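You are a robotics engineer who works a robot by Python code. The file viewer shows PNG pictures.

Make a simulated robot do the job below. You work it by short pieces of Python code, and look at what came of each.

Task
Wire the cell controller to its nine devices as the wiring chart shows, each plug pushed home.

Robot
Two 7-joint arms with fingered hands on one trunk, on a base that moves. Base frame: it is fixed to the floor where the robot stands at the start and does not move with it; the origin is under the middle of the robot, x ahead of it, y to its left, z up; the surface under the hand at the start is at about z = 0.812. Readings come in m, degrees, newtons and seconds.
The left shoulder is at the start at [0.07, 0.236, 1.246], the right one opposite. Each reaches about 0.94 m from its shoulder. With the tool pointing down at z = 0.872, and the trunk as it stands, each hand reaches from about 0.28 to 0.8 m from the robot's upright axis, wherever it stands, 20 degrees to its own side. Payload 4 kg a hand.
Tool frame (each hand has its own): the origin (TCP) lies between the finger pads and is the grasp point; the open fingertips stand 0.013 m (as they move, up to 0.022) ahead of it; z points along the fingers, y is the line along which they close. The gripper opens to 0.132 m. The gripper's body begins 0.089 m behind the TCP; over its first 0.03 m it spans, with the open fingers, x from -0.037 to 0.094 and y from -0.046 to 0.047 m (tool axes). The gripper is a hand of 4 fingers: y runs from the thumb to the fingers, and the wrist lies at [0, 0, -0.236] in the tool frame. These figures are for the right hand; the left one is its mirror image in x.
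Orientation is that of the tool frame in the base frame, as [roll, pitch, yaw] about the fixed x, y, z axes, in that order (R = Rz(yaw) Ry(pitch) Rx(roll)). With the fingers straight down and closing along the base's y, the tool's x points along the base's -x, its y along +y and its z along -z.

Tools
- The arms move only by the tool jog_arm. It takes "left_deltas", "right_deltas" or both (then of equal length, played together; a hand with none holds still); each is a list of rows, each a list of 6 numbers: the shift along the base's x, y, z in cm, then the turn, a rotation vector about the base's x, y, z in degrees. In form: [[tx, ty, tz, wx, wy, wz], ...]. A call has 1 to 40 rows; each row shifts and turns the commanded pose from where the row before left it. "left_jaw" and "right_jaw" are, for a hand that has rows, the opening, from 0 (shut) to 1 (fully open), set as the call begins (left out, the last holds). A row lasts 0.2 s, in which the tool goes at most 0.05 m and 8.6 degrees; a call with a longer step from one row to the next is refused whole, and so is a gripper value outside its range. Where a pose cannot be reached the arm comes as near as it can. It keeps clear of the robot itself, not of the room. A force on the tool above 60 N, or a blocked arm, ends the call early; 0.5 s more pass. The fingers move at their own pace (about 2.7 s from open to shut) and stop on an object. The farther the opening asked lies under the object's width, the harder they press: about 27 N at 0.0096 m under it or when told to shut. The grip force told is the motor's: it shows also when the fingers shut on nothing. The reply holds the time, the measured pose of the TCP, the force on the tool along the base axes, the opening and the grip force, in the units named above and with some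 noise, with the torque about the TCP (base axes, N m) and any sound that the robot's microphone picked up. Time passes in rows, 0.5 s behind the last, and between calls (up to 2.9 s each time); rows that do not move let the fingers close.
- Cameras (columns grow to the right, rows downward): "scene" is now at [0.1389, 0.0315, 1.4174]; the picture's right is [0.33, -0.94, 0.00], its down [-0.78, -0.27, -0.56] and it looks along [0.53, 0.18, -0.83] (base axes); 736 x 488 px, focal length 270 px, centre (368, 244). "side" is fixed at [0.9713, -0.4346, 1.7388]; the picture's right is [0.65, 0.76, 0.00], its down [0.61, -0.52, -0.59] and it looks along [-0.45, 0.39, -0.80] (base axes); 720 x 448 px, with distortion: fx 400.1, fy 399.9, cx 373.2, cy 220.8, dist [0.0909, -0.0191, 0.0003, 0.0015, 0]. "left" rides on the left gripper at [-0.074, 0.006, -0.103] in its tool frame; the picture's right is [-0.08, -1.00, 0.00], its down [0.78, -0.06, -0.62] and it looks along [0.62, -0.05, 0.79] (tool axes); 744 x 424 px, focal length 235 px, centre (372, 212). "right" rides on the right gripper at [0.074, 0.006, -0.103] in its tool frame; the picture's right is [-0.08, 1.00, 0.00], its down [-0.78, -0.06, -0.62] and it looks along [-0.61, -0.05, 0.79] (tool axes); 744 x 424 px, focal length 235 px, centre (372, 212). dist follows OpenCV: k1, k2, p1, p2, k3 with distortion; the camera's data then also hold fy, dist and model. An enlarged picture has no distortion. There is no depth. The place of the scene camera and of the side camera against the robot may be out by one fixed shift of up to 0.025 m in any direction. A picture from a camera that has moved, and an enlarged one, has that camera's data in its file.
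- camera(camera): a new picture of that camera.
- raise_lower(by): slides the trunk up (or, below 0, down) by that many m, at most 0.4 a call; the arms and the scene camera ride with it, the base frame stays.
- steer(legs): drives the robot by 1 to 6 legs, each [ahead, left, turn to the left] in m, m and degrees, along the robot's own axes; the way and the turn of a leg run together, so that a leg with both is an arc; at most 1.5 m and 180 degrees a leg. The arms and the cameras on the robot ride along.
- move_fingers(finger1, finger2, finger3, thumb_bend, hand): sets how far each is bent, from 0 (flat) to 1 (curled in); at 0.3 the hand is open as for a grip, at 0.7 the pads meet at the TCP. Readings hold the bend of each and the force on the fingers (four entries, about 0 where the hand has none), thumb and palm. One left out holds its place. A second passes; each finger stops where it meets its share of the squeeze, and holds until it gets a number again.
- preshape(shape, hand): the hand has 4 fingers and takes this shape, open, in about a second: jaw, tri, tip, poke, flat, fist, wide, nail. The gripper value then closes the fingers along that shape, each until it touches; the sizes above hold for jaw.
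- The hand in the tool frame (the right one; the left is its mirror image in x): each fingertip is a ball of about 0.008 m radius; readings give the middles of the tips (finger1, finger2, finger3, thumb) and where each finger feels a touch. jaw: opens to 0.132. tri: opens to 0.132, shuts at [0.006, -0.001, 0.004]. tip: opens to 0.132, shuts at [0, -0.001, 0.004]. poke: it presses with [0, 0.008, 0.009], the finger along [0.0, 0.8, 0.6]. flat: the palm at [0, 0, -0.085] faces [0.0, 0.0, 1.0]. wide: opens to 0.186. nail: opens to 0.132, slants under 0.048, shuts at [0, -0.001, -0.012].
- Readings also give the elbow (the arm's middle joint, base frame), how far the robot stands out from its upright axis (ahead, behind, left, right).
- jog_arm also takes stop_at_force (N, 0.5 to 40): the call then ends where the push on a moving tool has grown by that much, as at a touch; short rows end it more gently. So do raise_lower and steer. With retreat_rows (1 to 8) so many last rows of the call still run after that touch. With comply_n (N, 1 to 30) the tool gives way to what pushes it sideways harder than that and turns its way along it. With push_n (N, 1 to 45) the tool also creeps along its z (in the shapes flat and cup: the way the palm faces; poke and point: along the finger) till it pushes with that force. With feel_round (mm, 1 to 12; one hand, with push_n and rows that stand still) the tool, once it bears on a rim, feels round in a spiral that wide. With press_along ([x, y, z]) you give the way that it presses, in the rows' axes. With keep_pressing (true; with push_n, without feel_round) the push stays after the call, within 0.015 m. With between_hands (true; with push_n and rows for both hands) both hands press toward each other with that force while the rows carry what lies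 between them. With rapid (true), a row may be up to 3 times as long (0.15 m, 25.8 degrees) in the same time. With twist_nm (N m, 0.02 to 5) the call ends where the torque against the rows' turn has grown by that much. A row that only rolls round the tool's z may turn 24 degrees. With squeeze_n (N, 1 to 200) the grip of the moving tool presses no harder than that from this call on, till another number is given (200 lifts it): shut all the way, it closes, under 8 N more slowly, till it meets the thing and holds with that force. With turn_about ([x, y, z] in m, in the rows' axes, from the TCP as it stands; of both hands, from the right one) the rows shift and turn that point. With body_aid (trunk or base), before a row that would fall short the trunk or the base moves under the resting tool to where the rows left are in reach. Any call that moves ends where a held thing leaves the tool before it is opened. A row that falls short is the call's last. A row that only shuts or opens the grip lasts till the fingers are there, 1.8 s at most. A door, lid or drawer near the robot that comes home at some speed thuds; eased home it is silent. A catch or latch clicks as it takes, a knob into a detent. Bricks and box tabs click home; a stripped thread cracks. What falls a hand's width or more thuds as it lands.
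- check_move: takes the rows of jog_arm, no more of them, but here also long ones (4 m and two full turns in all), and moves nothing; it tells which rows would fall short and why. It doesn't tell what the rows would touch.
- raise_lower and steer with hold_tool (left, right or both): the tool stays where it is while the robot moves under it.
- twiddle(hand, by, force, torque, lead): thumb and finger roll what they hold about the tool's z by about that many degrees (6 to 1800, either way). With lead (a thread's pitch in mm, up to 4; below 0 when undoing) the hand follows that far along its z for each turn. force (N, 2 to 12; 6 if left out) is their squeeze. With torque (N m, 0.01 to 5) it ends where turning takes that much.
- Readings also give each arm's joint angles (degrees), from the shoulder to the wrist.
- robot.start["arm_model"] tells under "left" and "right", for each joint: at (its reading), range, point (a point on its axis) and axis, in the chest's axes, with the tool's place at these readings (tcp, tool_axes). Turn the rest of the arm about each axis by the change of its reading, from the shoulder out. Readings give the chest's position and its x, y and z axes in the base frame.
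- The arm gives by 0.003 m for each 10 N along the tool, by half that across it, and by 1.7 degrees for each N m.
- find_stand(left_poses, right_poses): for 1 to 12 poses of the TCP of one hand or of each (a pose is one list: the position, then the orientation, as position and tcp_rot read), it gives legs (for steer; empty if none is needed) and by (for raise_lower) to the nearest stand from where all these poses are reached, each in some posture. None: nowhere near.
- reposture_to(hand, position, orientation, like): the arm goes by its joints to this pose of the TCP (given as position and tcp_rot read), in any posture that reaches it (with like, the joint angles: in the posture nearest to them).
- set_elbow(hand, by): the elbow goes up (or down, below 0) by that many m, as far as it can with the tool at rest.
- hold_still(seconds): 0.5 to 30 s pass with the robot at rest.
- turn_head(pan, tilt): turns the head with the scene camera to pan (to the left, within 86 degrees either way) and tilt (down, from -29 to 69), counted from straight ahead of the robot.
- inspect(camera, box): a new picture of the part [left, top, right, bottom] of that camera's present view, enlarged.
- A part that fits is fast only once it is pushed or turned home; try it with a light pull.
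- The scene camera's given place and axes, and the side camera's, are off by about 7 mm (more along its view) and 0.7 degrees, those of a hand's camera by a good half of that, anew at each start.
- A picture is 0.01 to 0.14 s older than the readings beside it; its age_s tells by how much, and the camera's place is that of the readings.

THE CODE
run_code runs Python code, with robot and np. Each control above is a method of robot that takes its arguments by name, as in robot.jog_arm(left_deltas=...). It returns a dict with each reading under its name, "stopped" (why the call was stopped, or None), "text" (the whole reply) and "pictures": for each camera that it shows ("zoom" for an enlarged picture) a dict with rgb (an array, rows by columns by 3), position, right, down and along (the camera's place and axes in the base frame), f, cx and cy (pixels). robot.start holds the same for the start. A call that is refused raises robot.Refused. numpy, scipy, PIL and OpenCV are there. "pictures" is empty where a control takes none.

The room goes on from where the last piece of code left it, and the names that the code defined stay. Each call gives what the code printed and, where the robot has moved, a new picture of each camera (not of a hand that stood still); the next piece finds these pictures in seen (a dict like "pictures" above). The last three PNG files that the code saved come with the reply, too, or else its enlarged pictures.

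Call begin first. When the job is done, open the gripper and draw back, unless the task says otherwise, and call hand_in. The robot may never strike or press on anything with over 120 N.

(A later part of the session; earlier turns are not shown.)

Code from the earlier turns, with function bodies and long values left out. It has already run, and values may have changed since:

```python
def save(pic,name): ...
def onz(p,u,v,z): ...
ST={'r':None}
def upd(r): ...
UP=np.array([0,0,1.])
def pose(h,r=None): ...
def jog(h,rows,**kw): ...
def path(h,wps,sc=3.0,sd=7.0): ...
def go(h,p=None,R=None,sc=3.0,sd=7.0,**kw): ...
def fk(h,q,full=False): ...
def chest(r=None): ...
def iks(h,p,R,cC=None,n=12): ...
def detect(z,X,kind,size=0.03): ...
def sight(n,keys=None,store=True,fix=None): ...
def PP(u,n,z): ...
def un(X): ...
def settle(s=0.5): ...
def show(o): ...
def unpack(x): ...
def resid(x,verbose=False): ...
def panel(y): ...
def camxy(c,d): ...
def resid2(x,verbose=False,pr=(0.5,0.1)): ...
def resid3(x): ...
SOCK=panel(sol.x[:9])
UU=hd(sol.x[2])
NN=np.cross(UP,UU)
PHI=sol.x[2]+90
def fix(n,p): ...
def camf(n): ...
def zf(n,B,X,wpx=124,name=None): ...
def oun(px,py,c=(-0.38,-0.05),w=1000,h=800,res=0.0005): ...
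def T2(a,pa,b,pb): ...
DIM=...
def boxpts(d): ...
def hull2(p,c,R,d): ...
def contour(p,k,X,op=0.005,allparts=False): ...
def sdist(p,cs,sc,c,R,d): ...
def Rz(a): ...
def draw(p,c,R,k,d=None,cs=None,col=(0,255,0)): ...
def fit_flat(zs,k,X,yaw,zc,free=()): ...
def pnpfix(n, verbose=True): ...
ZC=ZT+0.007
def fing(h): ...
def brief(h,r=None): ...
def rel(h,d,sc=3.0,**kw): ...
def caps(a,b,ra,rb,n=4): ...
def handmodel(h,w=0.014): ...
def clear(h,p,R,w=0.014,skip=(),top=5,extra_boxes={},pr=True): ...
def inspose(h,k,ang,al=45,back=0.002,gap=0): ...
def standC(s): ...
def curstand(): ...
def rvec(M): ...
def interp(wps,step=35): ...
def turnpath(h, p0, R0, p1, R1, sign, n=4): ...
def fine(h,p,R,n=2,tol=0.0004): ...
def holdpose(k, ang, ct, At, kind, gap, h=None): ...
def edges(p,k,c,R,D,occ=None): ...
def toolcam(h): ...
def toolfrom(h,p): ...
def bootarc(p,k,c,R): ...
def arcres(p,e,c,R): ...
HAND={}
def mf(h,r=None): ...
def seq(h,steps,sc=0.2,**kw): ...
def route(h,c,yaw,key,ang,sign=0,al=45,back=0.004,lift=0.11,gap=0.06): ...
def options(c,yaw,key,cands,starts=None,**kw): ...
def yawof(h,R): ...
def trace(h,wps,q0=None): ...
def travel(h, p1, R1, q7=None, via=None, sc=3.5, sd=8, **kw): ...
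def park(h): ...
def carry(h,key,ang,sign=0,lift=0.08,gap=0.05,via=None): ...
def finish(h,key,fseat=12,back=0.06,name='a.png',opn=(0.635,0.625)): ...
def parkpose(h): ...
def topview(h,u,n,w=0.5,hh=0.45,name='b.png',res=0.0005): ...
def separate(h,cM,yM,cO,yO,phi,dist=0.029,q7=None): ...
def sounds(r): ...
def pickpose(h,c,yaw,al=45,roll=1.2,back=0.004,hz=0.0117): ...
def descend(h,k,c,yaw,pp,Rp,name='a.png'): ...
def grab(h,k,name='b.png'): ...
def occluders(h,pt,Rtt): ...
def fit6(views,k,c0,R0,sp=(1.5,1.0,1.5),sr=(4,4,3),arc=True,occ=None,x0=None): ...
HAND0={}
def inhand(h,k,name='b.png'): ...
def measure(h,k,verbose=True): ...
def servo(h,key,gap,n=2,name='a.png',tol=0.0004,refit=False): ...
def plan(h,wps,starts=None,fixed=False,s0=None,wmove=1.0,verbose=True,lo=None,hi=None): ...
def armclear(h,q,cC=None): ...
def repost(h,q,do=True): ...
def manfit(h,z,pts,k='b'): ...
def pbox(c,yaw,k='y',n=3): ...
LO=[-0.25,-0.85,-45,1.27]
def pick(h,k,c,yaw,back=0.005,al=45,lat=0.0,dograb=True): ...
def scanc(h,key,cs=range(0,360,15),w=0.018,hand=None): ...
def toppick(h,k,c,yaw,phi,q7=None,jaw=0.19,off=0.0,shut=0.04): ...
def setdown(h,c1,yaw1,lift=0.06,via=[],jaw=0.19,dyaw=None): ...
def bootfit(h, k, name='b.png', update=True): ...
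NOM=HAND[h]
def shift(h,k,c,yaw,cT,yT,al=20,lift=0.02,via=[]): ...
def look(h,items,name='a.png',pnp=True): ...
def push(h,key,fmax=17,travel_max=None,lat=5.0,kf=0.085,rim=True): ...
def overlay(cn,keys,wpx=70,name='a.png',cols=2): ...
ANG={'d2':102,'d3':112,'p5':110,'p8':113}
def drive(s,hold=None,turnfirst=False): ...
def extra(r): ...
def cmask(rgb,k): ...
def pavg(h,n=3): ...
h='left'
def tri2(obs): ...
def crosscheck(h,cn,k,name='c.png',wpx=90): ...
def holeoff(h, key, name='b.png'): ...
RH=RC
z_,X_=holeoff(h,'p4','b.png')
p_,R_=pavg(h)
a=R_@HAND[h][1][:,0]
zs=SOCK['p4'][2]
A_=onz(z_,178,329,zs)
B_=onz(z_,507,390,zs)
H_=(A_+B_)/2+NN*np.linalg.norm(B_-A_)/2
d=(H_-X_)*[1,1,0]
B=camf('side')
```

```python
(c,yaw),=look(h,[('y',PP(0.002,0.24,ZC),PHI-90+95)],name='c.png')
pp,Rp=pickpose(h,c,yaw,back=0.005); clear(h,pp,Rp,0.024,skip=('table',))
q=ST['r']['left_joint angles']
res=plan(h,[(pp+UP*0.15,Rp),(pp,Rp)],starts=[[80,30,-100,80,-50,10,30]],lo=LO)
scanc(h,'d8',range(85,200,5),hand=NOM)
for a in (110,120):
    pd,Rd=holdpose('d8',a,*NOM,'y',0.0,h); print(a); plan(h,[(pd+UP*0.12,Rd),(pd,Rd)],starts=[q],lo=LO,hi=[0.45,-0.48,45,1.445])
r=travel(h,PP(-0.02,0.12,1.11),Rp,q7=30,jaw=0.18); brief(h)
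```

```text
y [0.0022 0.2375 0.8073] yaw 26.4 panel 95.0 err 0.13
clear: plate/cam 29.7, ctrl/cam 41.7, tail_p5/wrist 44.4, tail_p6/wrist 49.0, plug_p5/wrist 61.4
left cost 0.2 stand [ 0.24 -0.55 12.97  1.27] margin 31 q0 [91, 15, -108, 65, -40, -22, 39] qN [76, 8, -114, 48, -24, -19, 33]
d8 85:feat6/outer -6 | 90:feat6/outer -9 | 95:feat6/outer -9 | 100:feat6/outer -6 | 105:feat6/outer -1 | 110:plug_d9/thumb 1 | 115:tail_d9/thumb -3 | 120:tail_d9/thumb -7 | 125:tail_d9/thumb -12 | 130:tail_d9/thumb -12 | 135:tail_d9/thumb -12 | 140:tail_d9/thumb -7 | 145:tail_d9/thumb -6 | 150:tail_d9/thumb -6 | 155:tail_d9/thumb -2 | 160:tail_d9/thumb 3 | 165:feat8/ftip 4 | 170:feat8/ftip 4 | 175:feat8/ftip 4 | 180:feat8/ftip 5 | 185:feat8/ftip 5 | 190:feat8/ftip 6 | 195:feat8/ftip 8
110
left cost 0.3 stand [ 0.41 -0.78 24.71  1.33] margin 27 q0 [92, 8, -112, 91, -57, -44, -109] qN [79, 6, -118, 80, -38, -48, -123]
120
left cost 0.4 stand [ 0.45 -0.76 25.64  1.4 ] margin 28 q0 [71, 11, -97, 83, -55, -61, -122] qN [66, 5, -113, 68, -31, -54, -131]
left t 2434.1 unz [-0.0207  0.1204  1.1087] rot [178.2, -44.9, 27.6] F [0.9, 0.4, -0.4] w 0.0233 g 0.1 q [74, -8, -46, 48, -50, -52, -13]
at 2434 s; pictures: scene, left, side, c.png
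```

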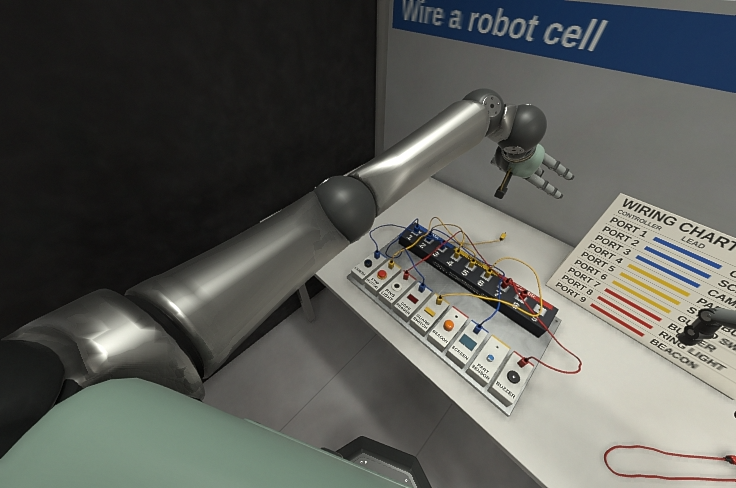

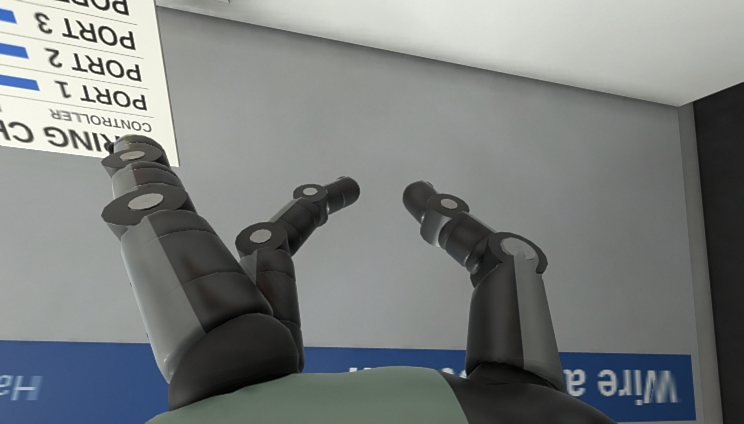

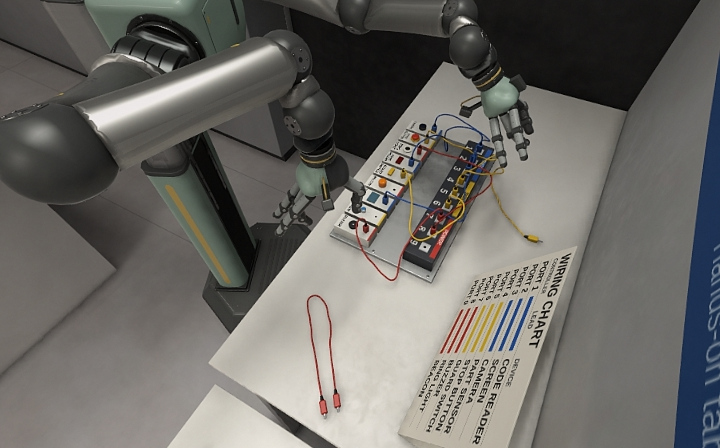

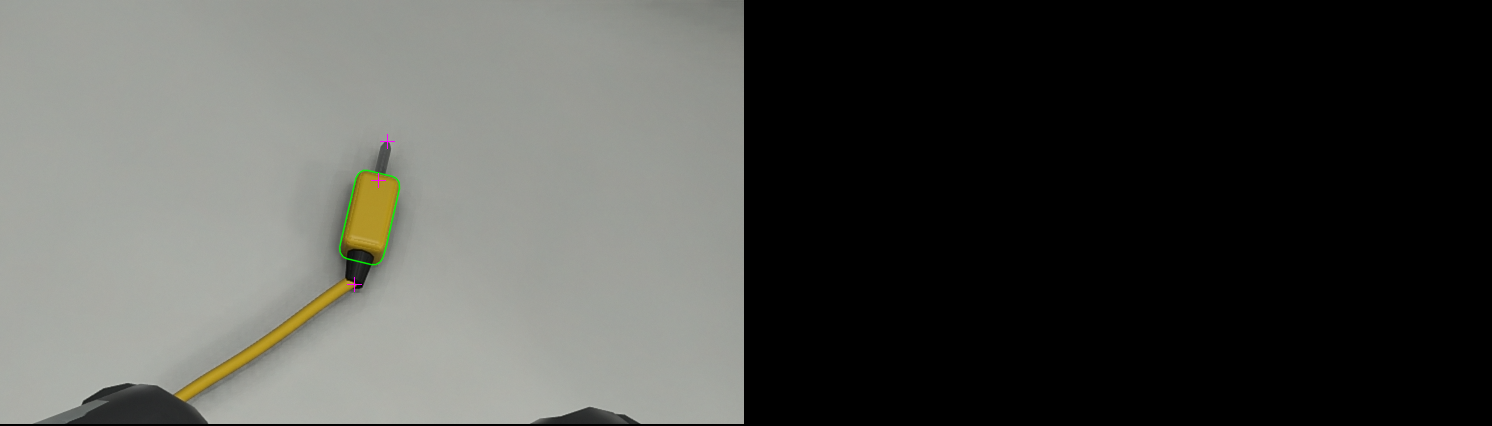

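```python
r=upd(robot.set_elbow(hand=h,by=0.1)); extra(r); brief(h)
drive([0.25,-0.54,14,1.275],hold='left'); brief(h)
r=go(h,pp+UP*0.24,Rp,sc=2); r=go(h,pp+UP*0.11,Rp,sc=1.5,stop_at_force=4); settle(); brief(h)
tr=trace(h,[(pp,Rp)]); c_,C_=chest(); el=un(c_+C_@fk(h,tr[-1][0],True)[2][3]); print(el,tr[-1])
if el[2]<1.10:
    r=upd(robot.set_elbow(hand=h,by=0.08)); extra(r); tr=trace(h,[(pp,Rp)]); c_,C_=chest(); el=un(c_+C_@fk(h,tr[-1][0],True)[2][3]); print(el,tr[-1])
if el[2]>1.08 and tr[-1][1]<0.001: ok=pick(h,'y',c,yaw)
```

```text
left t 2435.8 unz [-0.0215  0.1206  1.1093] rot [178.2, -44.9, 27.7] F [0.2, 0.2, 0.4] w 0.0235 g 0.1 q [93, -5, -89, 47, -52, -19, 24]
stand [ 0.2493 -0.5416 14.006   1.2765]
left t 2442.2 unz [-0.0204  0.1186  1.1106] rot [178.1, -44.7, 27.7] F [-0.3, 0.5, 0.6] w 0.0235 g 0.1 q [95, 34, -85, 98, -69, -30, 50]
left t 2450.7 unz [0.005  0.2299 0.9243] rot [178.0, -45.1, 27.8] F [-0.5, 0.4, 0.6] w 0.0235 g 0.1 q [79, 16, -95, 63, -37, -29, 25]
[-0.1008 -0.2276  1.1499] (array([ 68.1515,  10.0061, -97.2519,  47.4205, -23.1556, -24.7757,  15.2665]), np.float64(4.047997798048282e-16), np.float64(33.00614311550163))
y [0.0026 0.2345 0.8073] yaw 27.7 panel 96.3 err 0.12
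seen off [ 0.2 -0.  -0.3  0.1 -0.   0.5] lateral fix 0.1 height 18.9
   >> stopped in row 13 (left hand): the force on the tool changed by as much as was asked; the commanded pose now lies on the row's line, as far along as the tool got
touch dz mm -0.7
F [0.3 0.3 1.8] [0.0, 0.1, 0.0, 0.0, 1.3, 0.0] [None, None, None, [-0.006, -0.0244, 0.0143]]
ok True
tip w 0.0092 g 12.2 [[-0.0229, 0.0791, 0.0034], [0.0005, 0.0122, 0.0051], [0.0224, 0.0767, 0.0031], [-0.0005, -0.0145, 0.0033]] [0.26, 0.68, 0.27, 0.67] [0.0, 11.6, 0.0, 0.0, 11.6, 0.0]
tip w 0.0092 g 12.3 [[-0.0229, 0.0761, 0.0033], [0.0005, 0.0122, 0.0051], [0.0224, 0.0767, 0.0031], [-0.0005, -0.0145, 0.0033]] [0.27, 0.68, 0.27, 0.67] [0.1, 11.5, 0.0, 0.0, 11.6, 0.0]
fingers w 0.1028 g 11.3 [[-0.0231, 0.101, -0.0112], [0.0005, 0.0122, 0.0051], [0.0227, 0.1036, -0.0133], [-0.0005, -0.0145, 0.0033]] [0.01, 0.68, 0.0, 0.67] [0.0, 11.5, 0.1, 0.1, 11.6, 0.0]
fit [ 0.2 -1.4  0.8 -4.5 -0.9 -1.4] pinch in plug axes [-5.2  0.6  4. ]
left t 2469.0 unz [0.0046 0.2264 0.8431] rot [178.5, -45.0, 28.6] F [0.4, -0.4, 0.6] w 0.1028 g 11.3 q [72, 13, -97, 55, -28, -29, 20]
at 2469 s; pictures: scene, right, left, side, c.png, a.png, b.png
```

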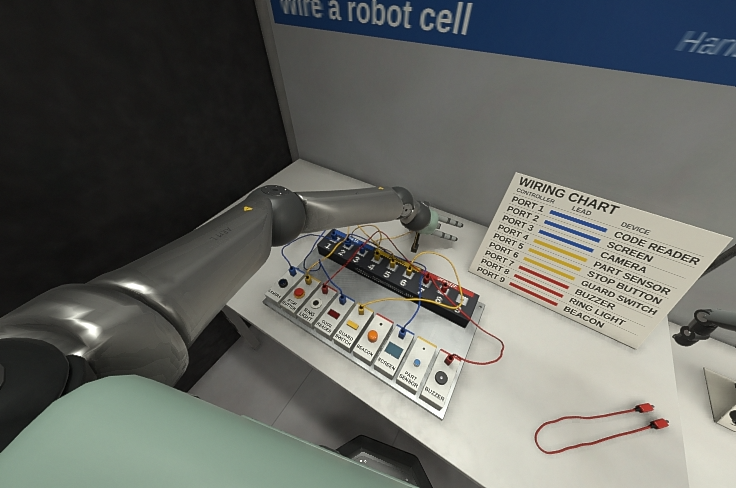

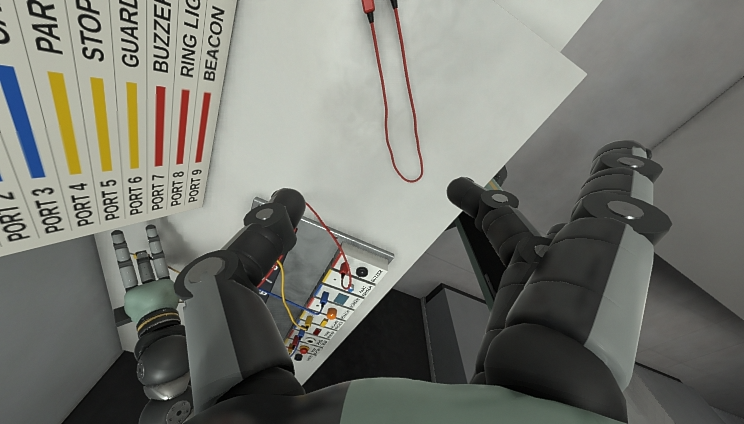

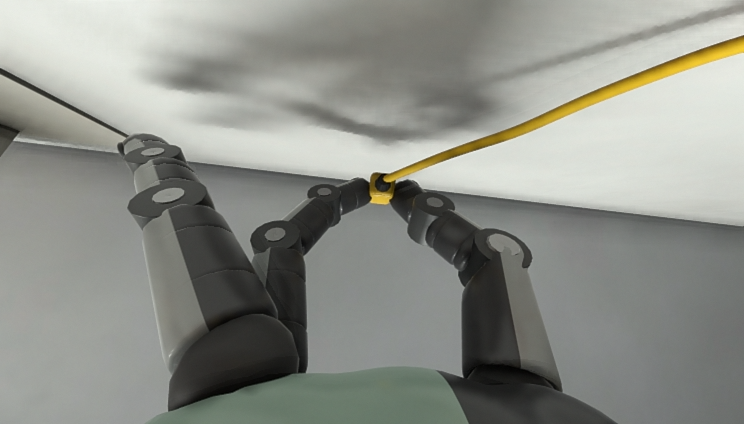

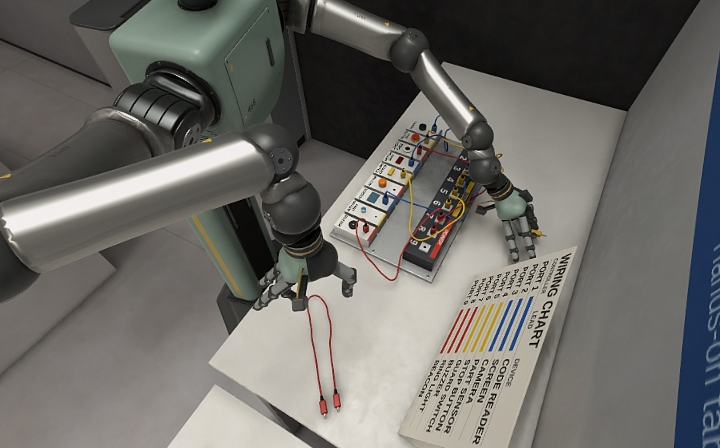

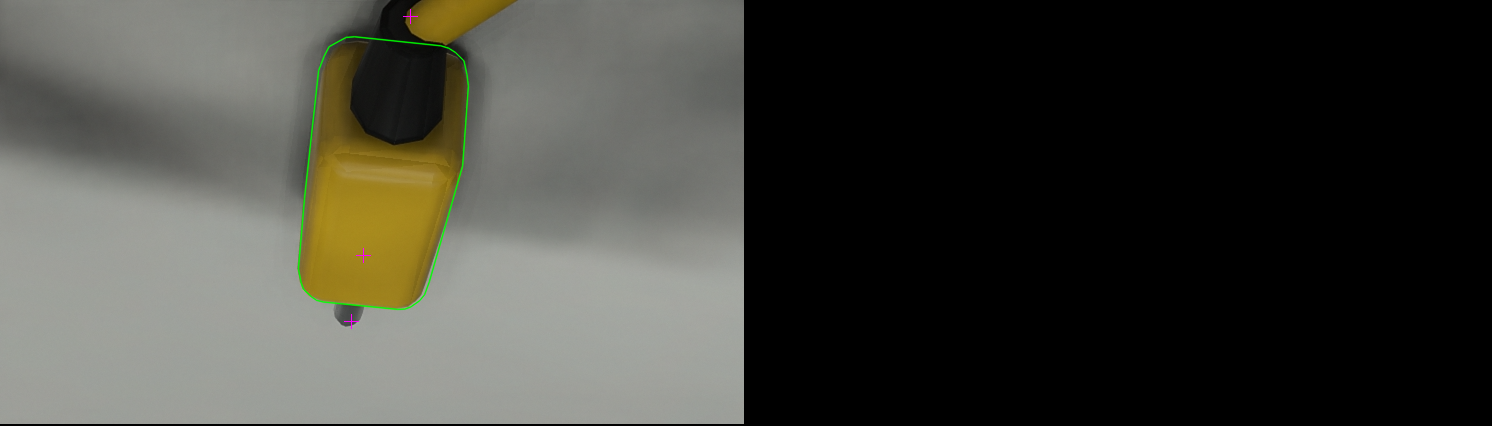

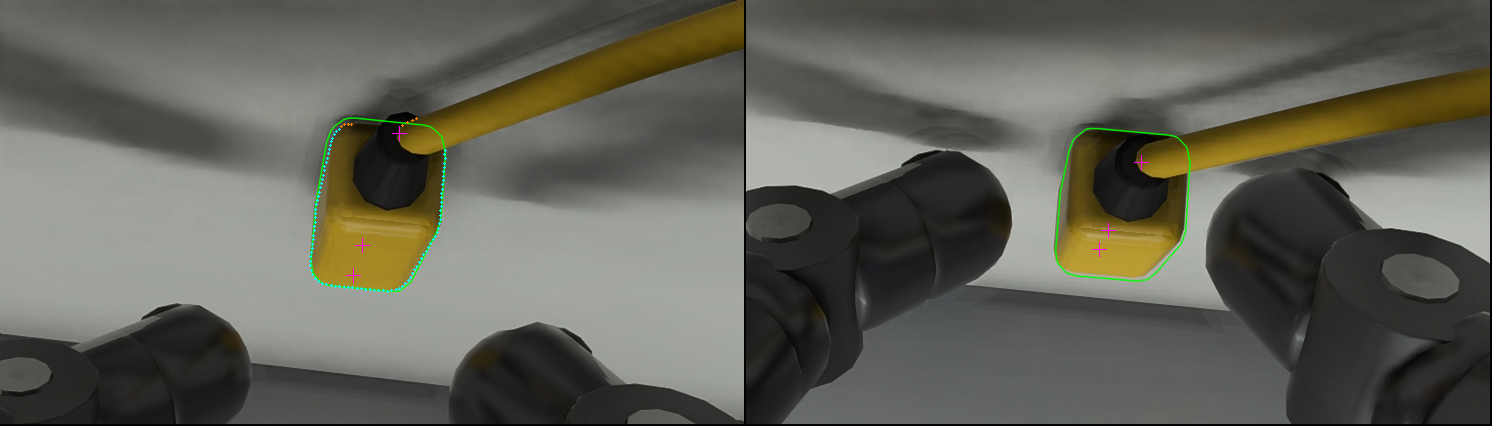

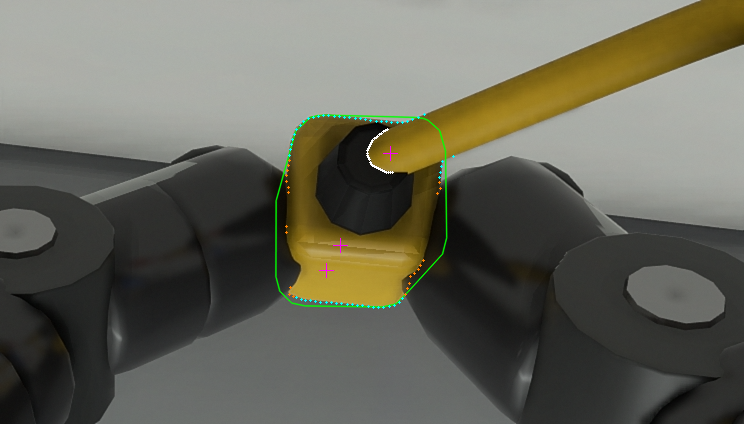

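```python
HAND[h]=HAND0[h]=(NOM[0]+np.array([0,0.0008,0]),NOM[1]); bootfit(h,'y',name='c.png',update=False)
p0,R0=pose(h)
W=[(PP(0.0,0.225,0.99),R0),(PP(0.04,0.16,1.08),RH(245,-30)),(PP(0.10,0.05,1.11),RH(200,-5))]
print([(round(e,4),m.round()) for qq,e,m in trace(h,W)])
r=jog(h,path(h,W,sc=1.2,sd=4),stop_at_force=5); settle(); brief(h)
B=camf('side'); save(zf('side',B,PP(0.03,0.03,0.92),260),'b.png')
```

```text
boot [ 0.49 -0.4   0.39 -0.07  1.54  0.18] axis [ 0.705 -0.038  0.708] n 73
[(np.float64(0.0), np.float64(36.0)), (np.float64(0.0), np.float64(36.0)), (np.float64(0.0), np.float64(24.0)), (np.float64(0.0), np.float64(16.0)), (np.float64(0.0), np.float64(12.0)), (np.float64(0.0), np.float64(10.0)), (np.float64(0.0), np.float64(10.0))]
left t 2486.5 unz [0.1011 0.0501 1.1093] rot [179.6, -5.3, -48.2] F [-0.3, -0.6, -0.7] w 0.1046 g 11.8 q [118, 2, -115, 66, -74, 38, -20]
at 2487 s; pictures: scene, left, side, c.png, b.png
```

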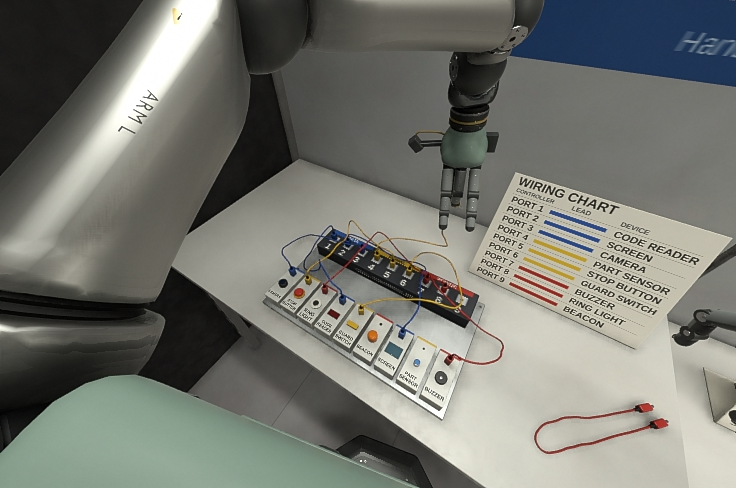

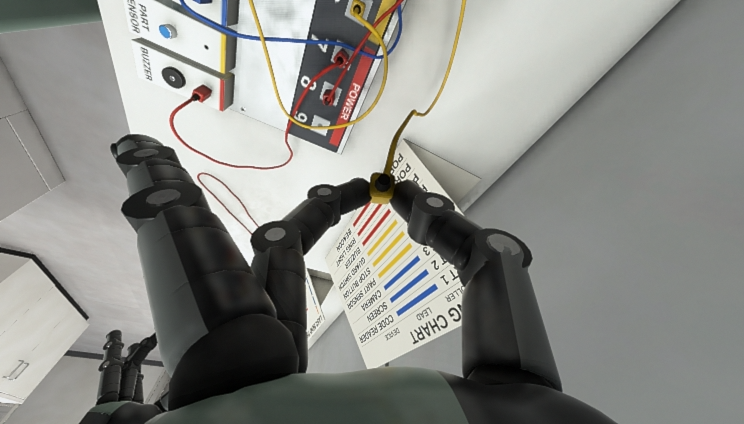

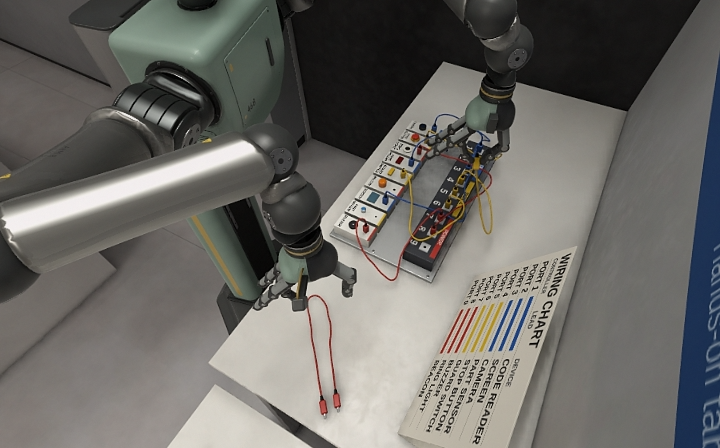

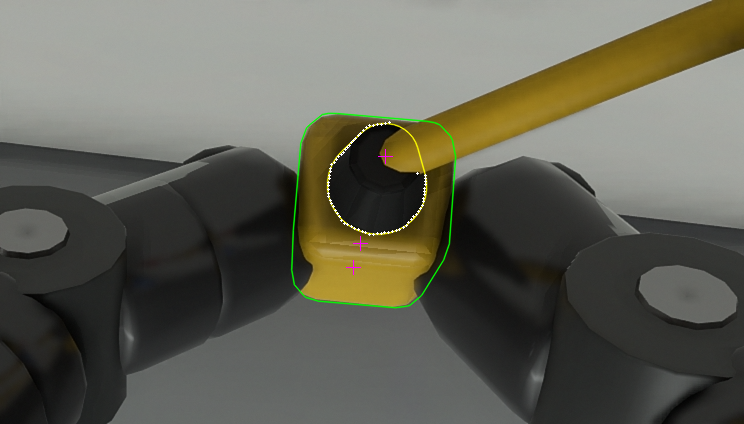

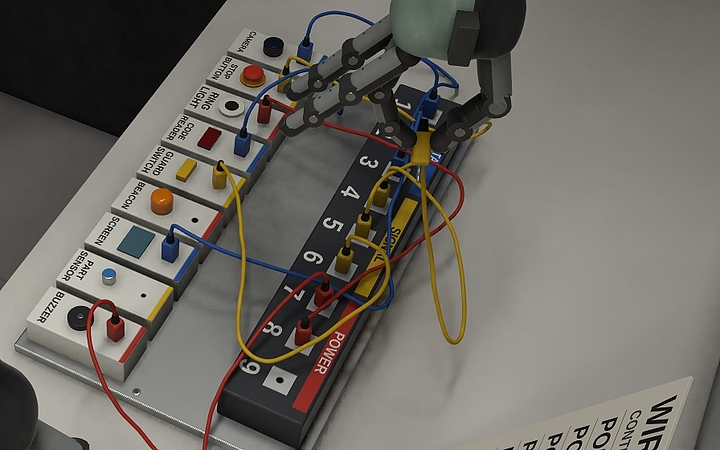

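```python
r=jog(h,path(h,[(PP(0.07,0.03,1.11),RH(160,20))],sc=1.3,sd=4)); brief(h)
r=upd(robot.raise_lower(by=0.07,hold_tool='left')); extra(r); brief(h)
drive([0.40,-0.75,22,1.345]); brief(h)
pd,Rd=holdpose('d8',109,*HAND[h],'y',0.0,h)
W=[(PP(0.15,-0.17,1.07),Rd),(pd+UP*0.08,Rd),(pd,Rd)]
for qq,e,m in trace(h,W): print(qq.round(),round(e,4),round(m))
r=jog(h,path(h,W[:2],sc=1.2,sd=4)); settle(1); brief(h); bootfit(h,'y')
B=camf('side'); save(zf('side',B,PP(0.1,-0.06,0.9),220),'a.png')
for a in (106,109,112,115): clear(h,*holdpose('d8',a,*HAND[h],'y',0.0,h),0.018,skip=('d8','dev8'),top=6)
```

```text
left t 2489.6 unz [0.0688 0.0307 1.1107] rot [-179.9, 20.3, -89.2] F [0.2, 0.7, -1.0] w 0.1055 g 11.6 q [131, -9, -131, 78, -70, 35, -48]
left t 2491.3 unz [0.0687 0.0307 1.1102] rot [180.0, 20.1, -89.0] F [-0.1, 1.1, -0.1] w 0.1056 g 11.5 q [124, -9, -132, 80, -66, 28, -43]
stand [ 0.3985 -0.7537 21.7891  1.3447]
left t 2494.2 unz [ 0.1401 -0.2121  1.1111] rot [179.9, 20.1, -81.2] F [-0.1, -0.1, -0.6] w 0.1057 g 10.9 q [124, -9, -132, 80, -66, 28, -43]
[ 122.   -8. -131.   79.  -68.   27.  -45.] 0.0 15
[ 122.   -7. -129.   87.  -66.   13.  -51.] 0.0 16
[ 121.   -4. -128.   94.  -63.   -2.  -59.] 0.0 19
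[ 119.   -0. -128.  101.  -60.  -17.  -70.] 0.0 19
[ 115.    5. -128.  105.  -53.  -31.  -88.] 0.0 19
[  96.    2. -129.   95.  -49.  -43.  -95.] 0.0 18
[  84.    3. -130.   85.  -39.  -48. -107.] 0.0 17
left t 2501.8 unz [ 0.1705 -0.167   0.9494] rot [177.2, 46.4, -143.7] F [0.0, 0.3, -0.8] w 0.1057 g 11.4 q [96, 3, -128, 94, -50, -44, -96]
boot [ 0.55 -0.42  0.11  1.04  1.88 -0.16] axis [ 0.701 -0.032  0.712] n 90
clear: feat6/outer 1.5, plug_d9/thumb 2.9, tail_d9/thumb 3.7, plug_d9/ttip 4.8, dev6/outer 8.3, tail_d9/ttip 9.0
clear: tail_d9/thumb 1.0, plug_d9/thumb 1.6, plug_d9/ttip 4.2, feat6/outer 6.5, tail_d9/ttip 8.0, dev6/outer 8.3
clear: tail_d9/thumb -1.7, plug_d9/thumb 0.7, plug_d9/ttip 3.7, tail_d9/ttip 7.2, dev6/outer 8.6, dev7/outer 9.2
clear: tail_d9/thumb -4.5, plug_d9/thumb 0.2, plug_d9/ttip 3.4, tail_d9/ttip 6.7, dev7/outer 8.4, dev6/outer 9.7
at 2502 s; pictures: scene, right, left, side, b.png, a.png
```

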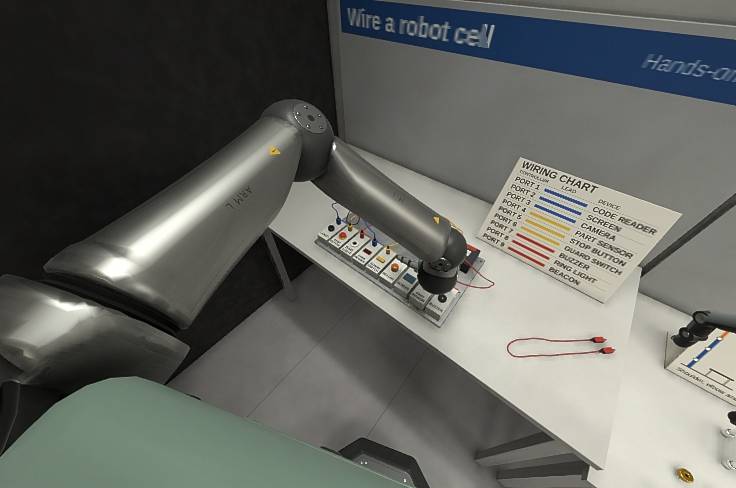

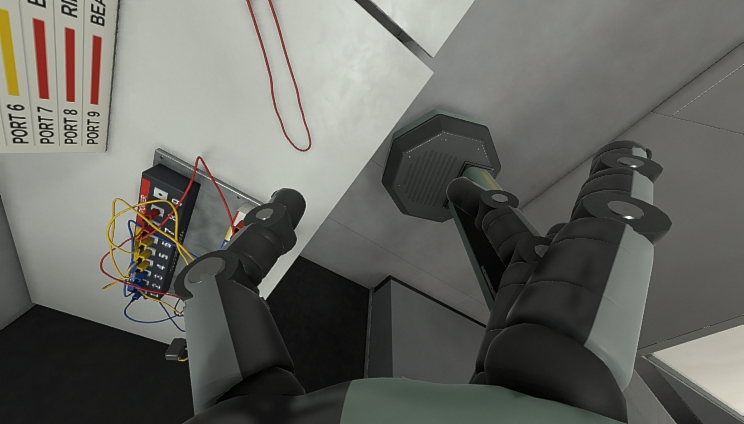

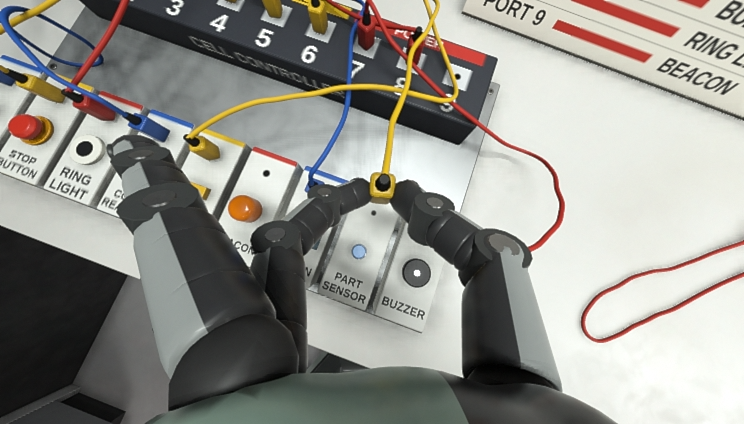

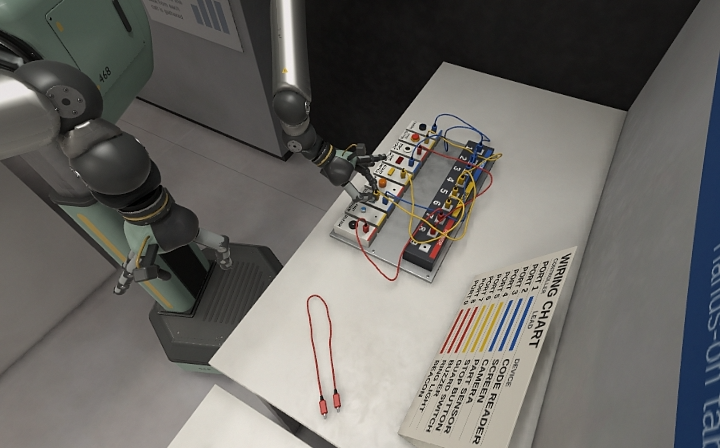

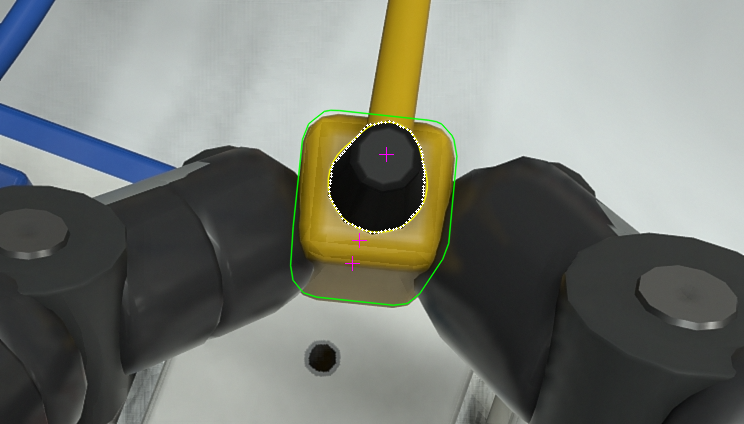

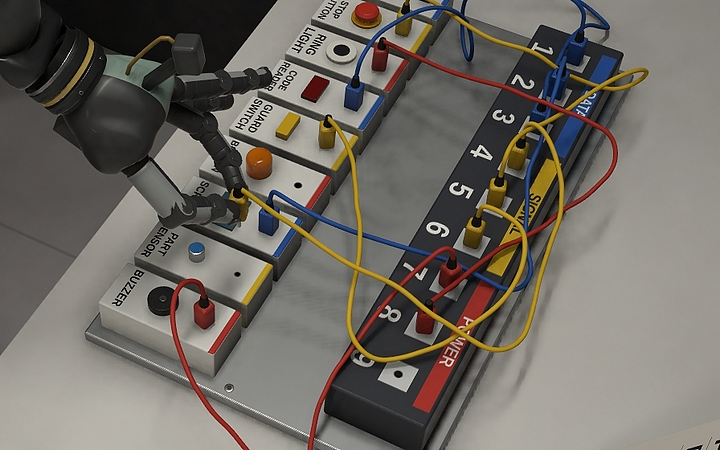

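```python
bootfit(h,'y')
pd,Rd=holdpose('d8',108,*HAND[h],'y',0.0,h)
r=go(h,pd+UP*0.04,Rd,sc=0.6,sd=3,stop_at_force=3); settle(0.5); bootfit(h,'y')
e=servo(h,'d8',0.02,n=1); print(mf(h).round(1)); z_,X_=holeoff(h,'d8','c.png')
```

```text
boot [ 0.49 -0.03 -0.08 -0.62 -0.16 -0.18] axis [ 0.703 -0.029  0.711] n 90
boot [ 0.42  0.03  0.1  -2.39 -0.7  -0.03] axis [ 0.712 -0.028  0.702] n 90
pnp left 2 shift(u,n,z) mm [-0.68  0.11  1.24] rot [ 0.03 -0.01  0.01]
pts 2 fit [0. 0. 0. 0. 0. 0.] tip err mm [ 0.56 -0.13 25.78] tilt u,n [ 0.  -0.7] twist 0
pts 1 fit [0. 0. 0. 0. 0. 0.] tip err mm [ 0.91  0.14 19.99] tilt u,n [ 0.1 -0. ] twist 0
[0.3 0.3 0. ]
axis at socket plane (no pnp) mm [0.31 0.09 0.  ]
at 2506 s; pictures: scene, left, side, b.png, a.png, c.png
```

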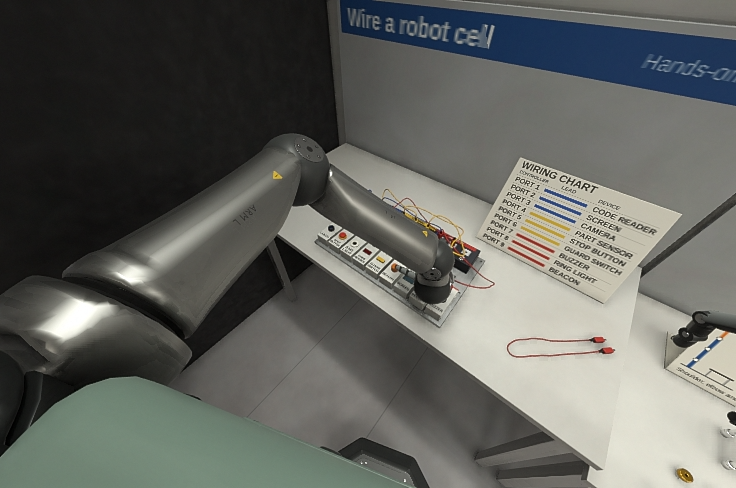

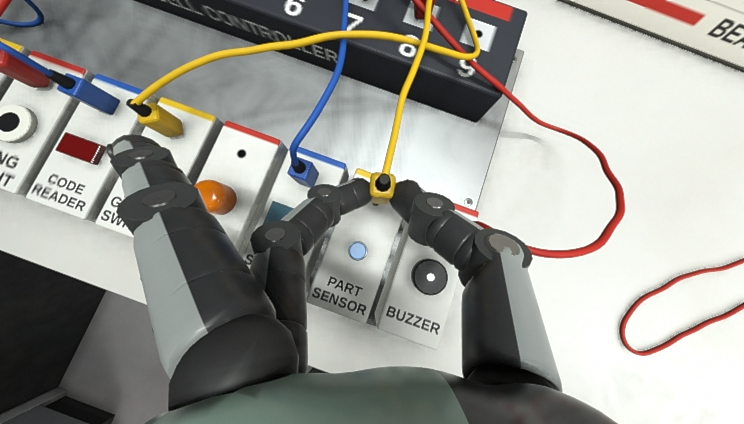

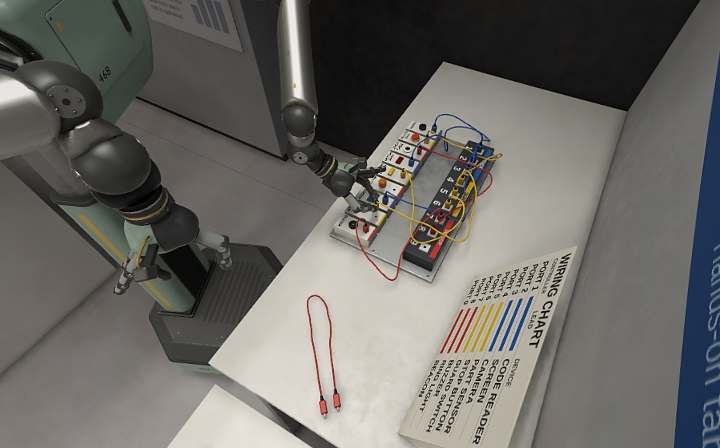

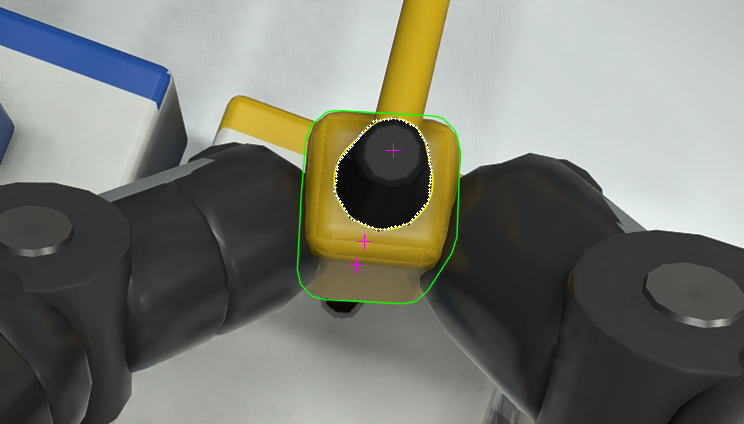

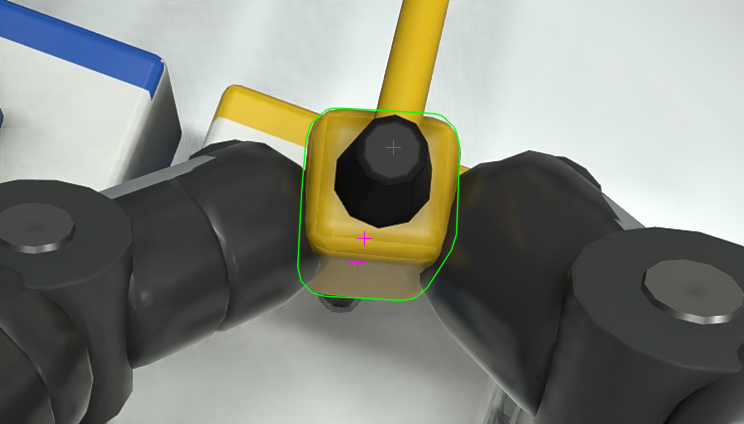

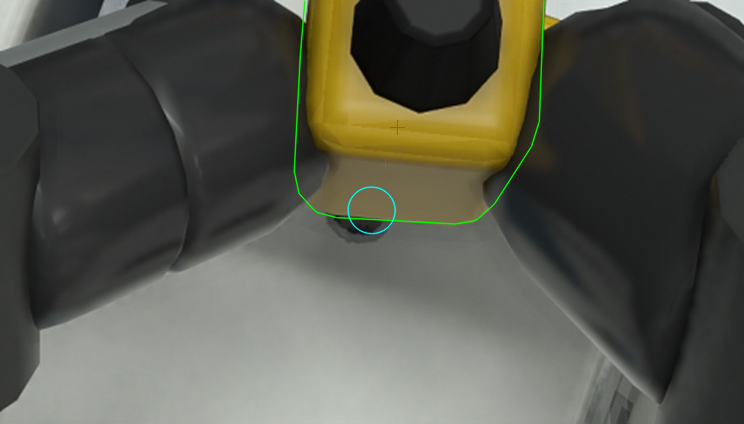

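```python
H_=onz(z_,358,211,SOCK['d8'][2]); d=(H_-X_)*[1,1,0]; print((un(H_)-un(X_))*1000)
pa,Ra=pavg(h); r=rel(h,d-UP*0.015,sc=0.3,stop_at_force=3); pb,Rb=pavg(h); print((un(pb)-un(pa))*1000,mf(h).round(1))
e=servo(h,'d8',0.004,n=0); B=camf(h); save(B,'b.png')
```

```text
[-1.0718 -0.4551  0.    ]
[ -1.463   -0.5372 -15.0667] [-0. -0. -0.]
pnp left 1 shift(u,n,z) mm [-0.21 -0.62  0.02] rot [-0.    0.01  0.01]
pts 1 fit [0. 0. 0. 0. 0. 0.] tip err mm [-0.29  0.07  5.3 ] tilt u,n [ 0.2 -0.2] twist 0
at 2511 s; pictures: scene, left, side, a.png, b.png
```

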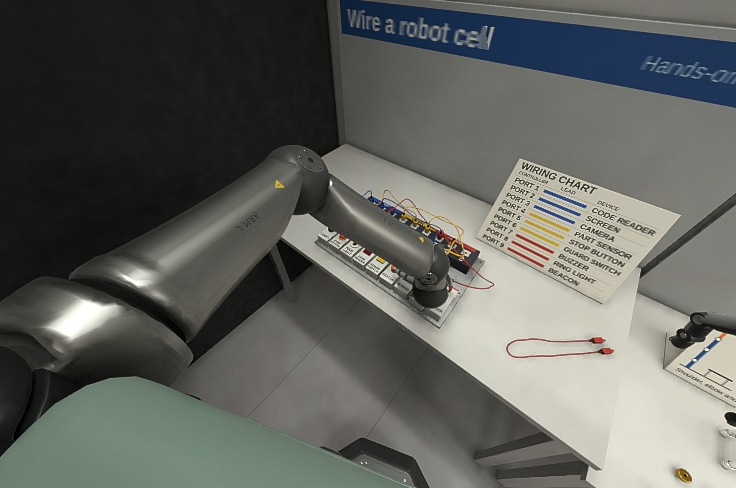

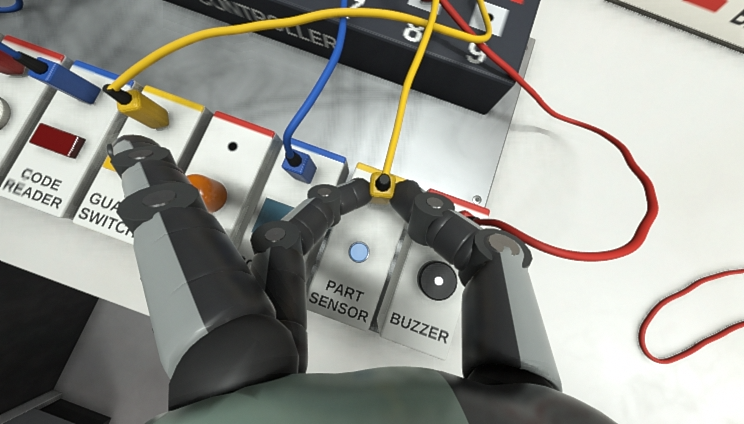

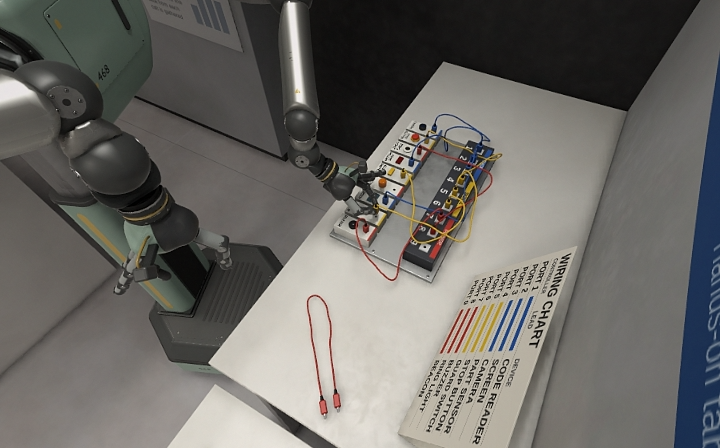

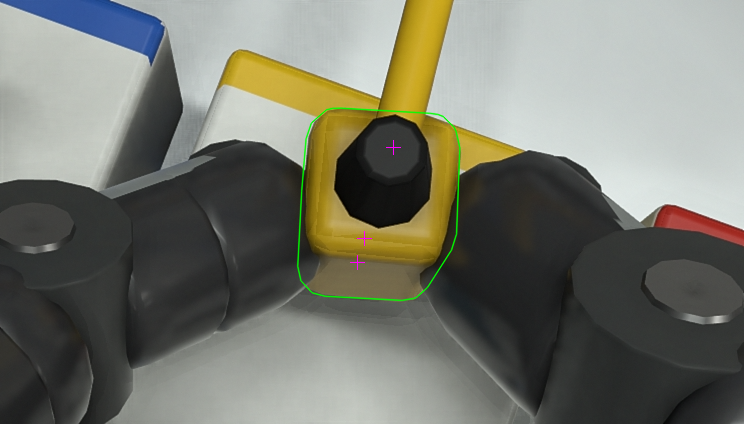

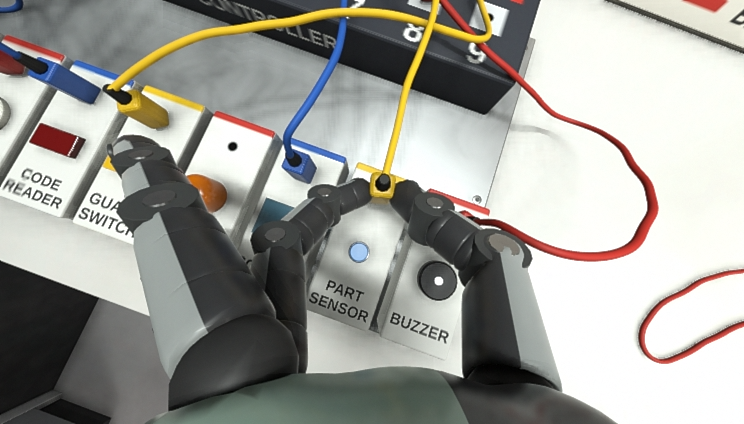

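```python
snap=push(h,'d8',travel_max=34); print(snap); brief(h); print(ST['r'].get(h+'_touch'))
B=camf(h); save(zf(h,B,SOCK['d8']+UP*0.02,124),'a.png')
```

```text
>> heard: snap
2.0/3.3:(r0.4,f-0.0,-0.3) 4.0/4.8:(r0.0,f-0.1,-0.2) 6.0/6.3:(r0.3,f0.0,0.1) 8.0/7.3:(r0.3,f-0.2,1.0) 10.0/9.9:(r0.3,f-0.2,2.8) 11.3/10.4:(r0.4,f-0.4,4.0) 12.6/12.5:(r0.2,f-0.4,3.1) 13.9/13.1:(r0.6,f-0.4,4.5) 15.2/13.6:(r0.1,f-1.1,6.0) 16.5/13.8:(r0.1,f-1.1,6.7) 17.8/14.5:(r0.1,f-1.2,8.8) 19.1/16.2:(r-0.1,f-1.8,10.4) 20.4/17.7:(r0.1,f-2.2,11.1) 21.7/18.3:(r0.1,f-2.0,8.8)
fingers w 0.1056 g 13.0 [[-0.0229, 0.1028, -0.0125], [0.0005, 0.0122, 0.0051], [0.0227, 0.1036, -0.0133], [-0.0005, -0.0145, 0.0033]] [0.0, 0.68, 0.0, 0.67] [0.0, 12.8, 0.0, 0.1, 13.0, 0.0]
True
left t 2527.7 unz [ 0.1694 -0.1672  0.8714] rot [178.0, 45.6, -143.4] F [-1.4, -1.2, 8.9] w 0.1056 g 13.0 q [82, 6, -126, 84, -37, -49, -113]
[None, [0.0006, 0.0063, 0.0036], None, [0.0004, -0.0068, 0.0033]]
at 2528 s; pictures: scene, left, side, a.png
```

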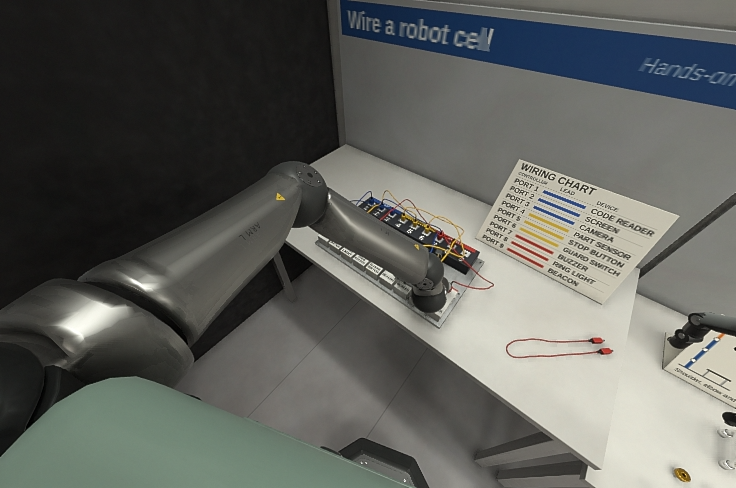

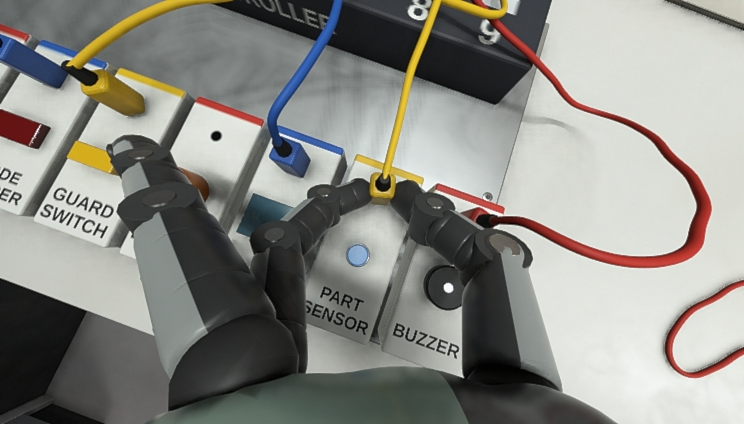

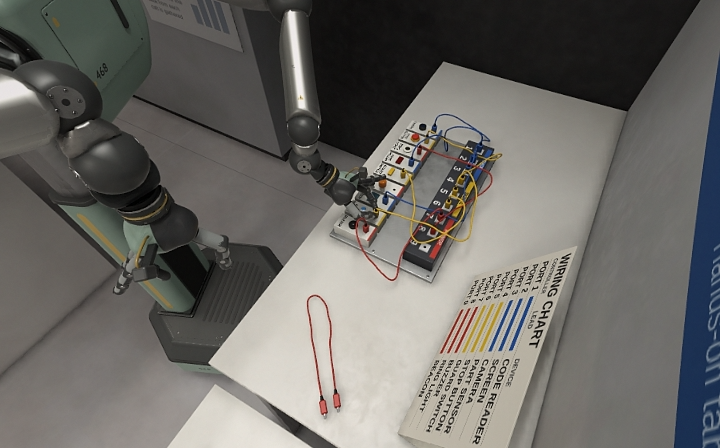

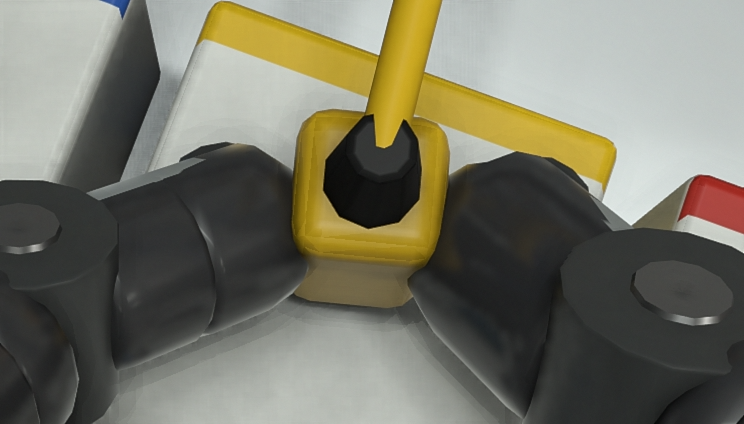

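```python
finish(h,'d8',fseat=11,opn=(0.645,0.645),back=0.06); ANG['d8']=108
r=rel(h,UP*0.12,sc=1.5,stop_at_force=4); r=upd(robot.preshape(shape='tip',hand=h))
r=go(h,PP(0.22,-0.12,1.10),RH(110,40),sc=2.5,jaw=0.3); settle(); brief(h)
topview(h,0.33,-0.06,0.75,0.5,'b.png',res=0.0006)
B=camf('side'); save(zf('side',B,PP(0.15,-0.05,0.88),160),'c.png')
```

```text
Fz 9.1 8.9 11.0 13.0 | 9.7 7.6 3.0 0.6 0.3 -3.0 | -1.9
[0.1, 0.0, 0.0, 0.0, 0.0, 0.0]
left t 2546.9 unz [ 0.1854 -0.2159  0.9629] rot [177.8, 45.2, -143.5] F [0.2, -1.0, -0.4] w 0.1116 g 0.0 q [87, 10, -114, 103, -64, -54, -96]
pnp left 1 shift(u,n,z) mm [ 1.11 -0.2  -0.63] rot [-0.04 -0.   -0.01]
pnp scene 1 shift(u,n,z) mm [-1.66 -0.48 -0.17] rot [0.11 0.11 0.16]
left t 2555.3 unz [ 0.2188 -0.1194  1.0994] rot [-180.0, 40.2, -139.0] F [-0.3, -0.6, 0.2] w 0.04 g 0.1 q [105, 0, -108, 86, -68, -24, -96]
at 2555 s; pictures: scene, left, side, a.png, b.png, c.png
```

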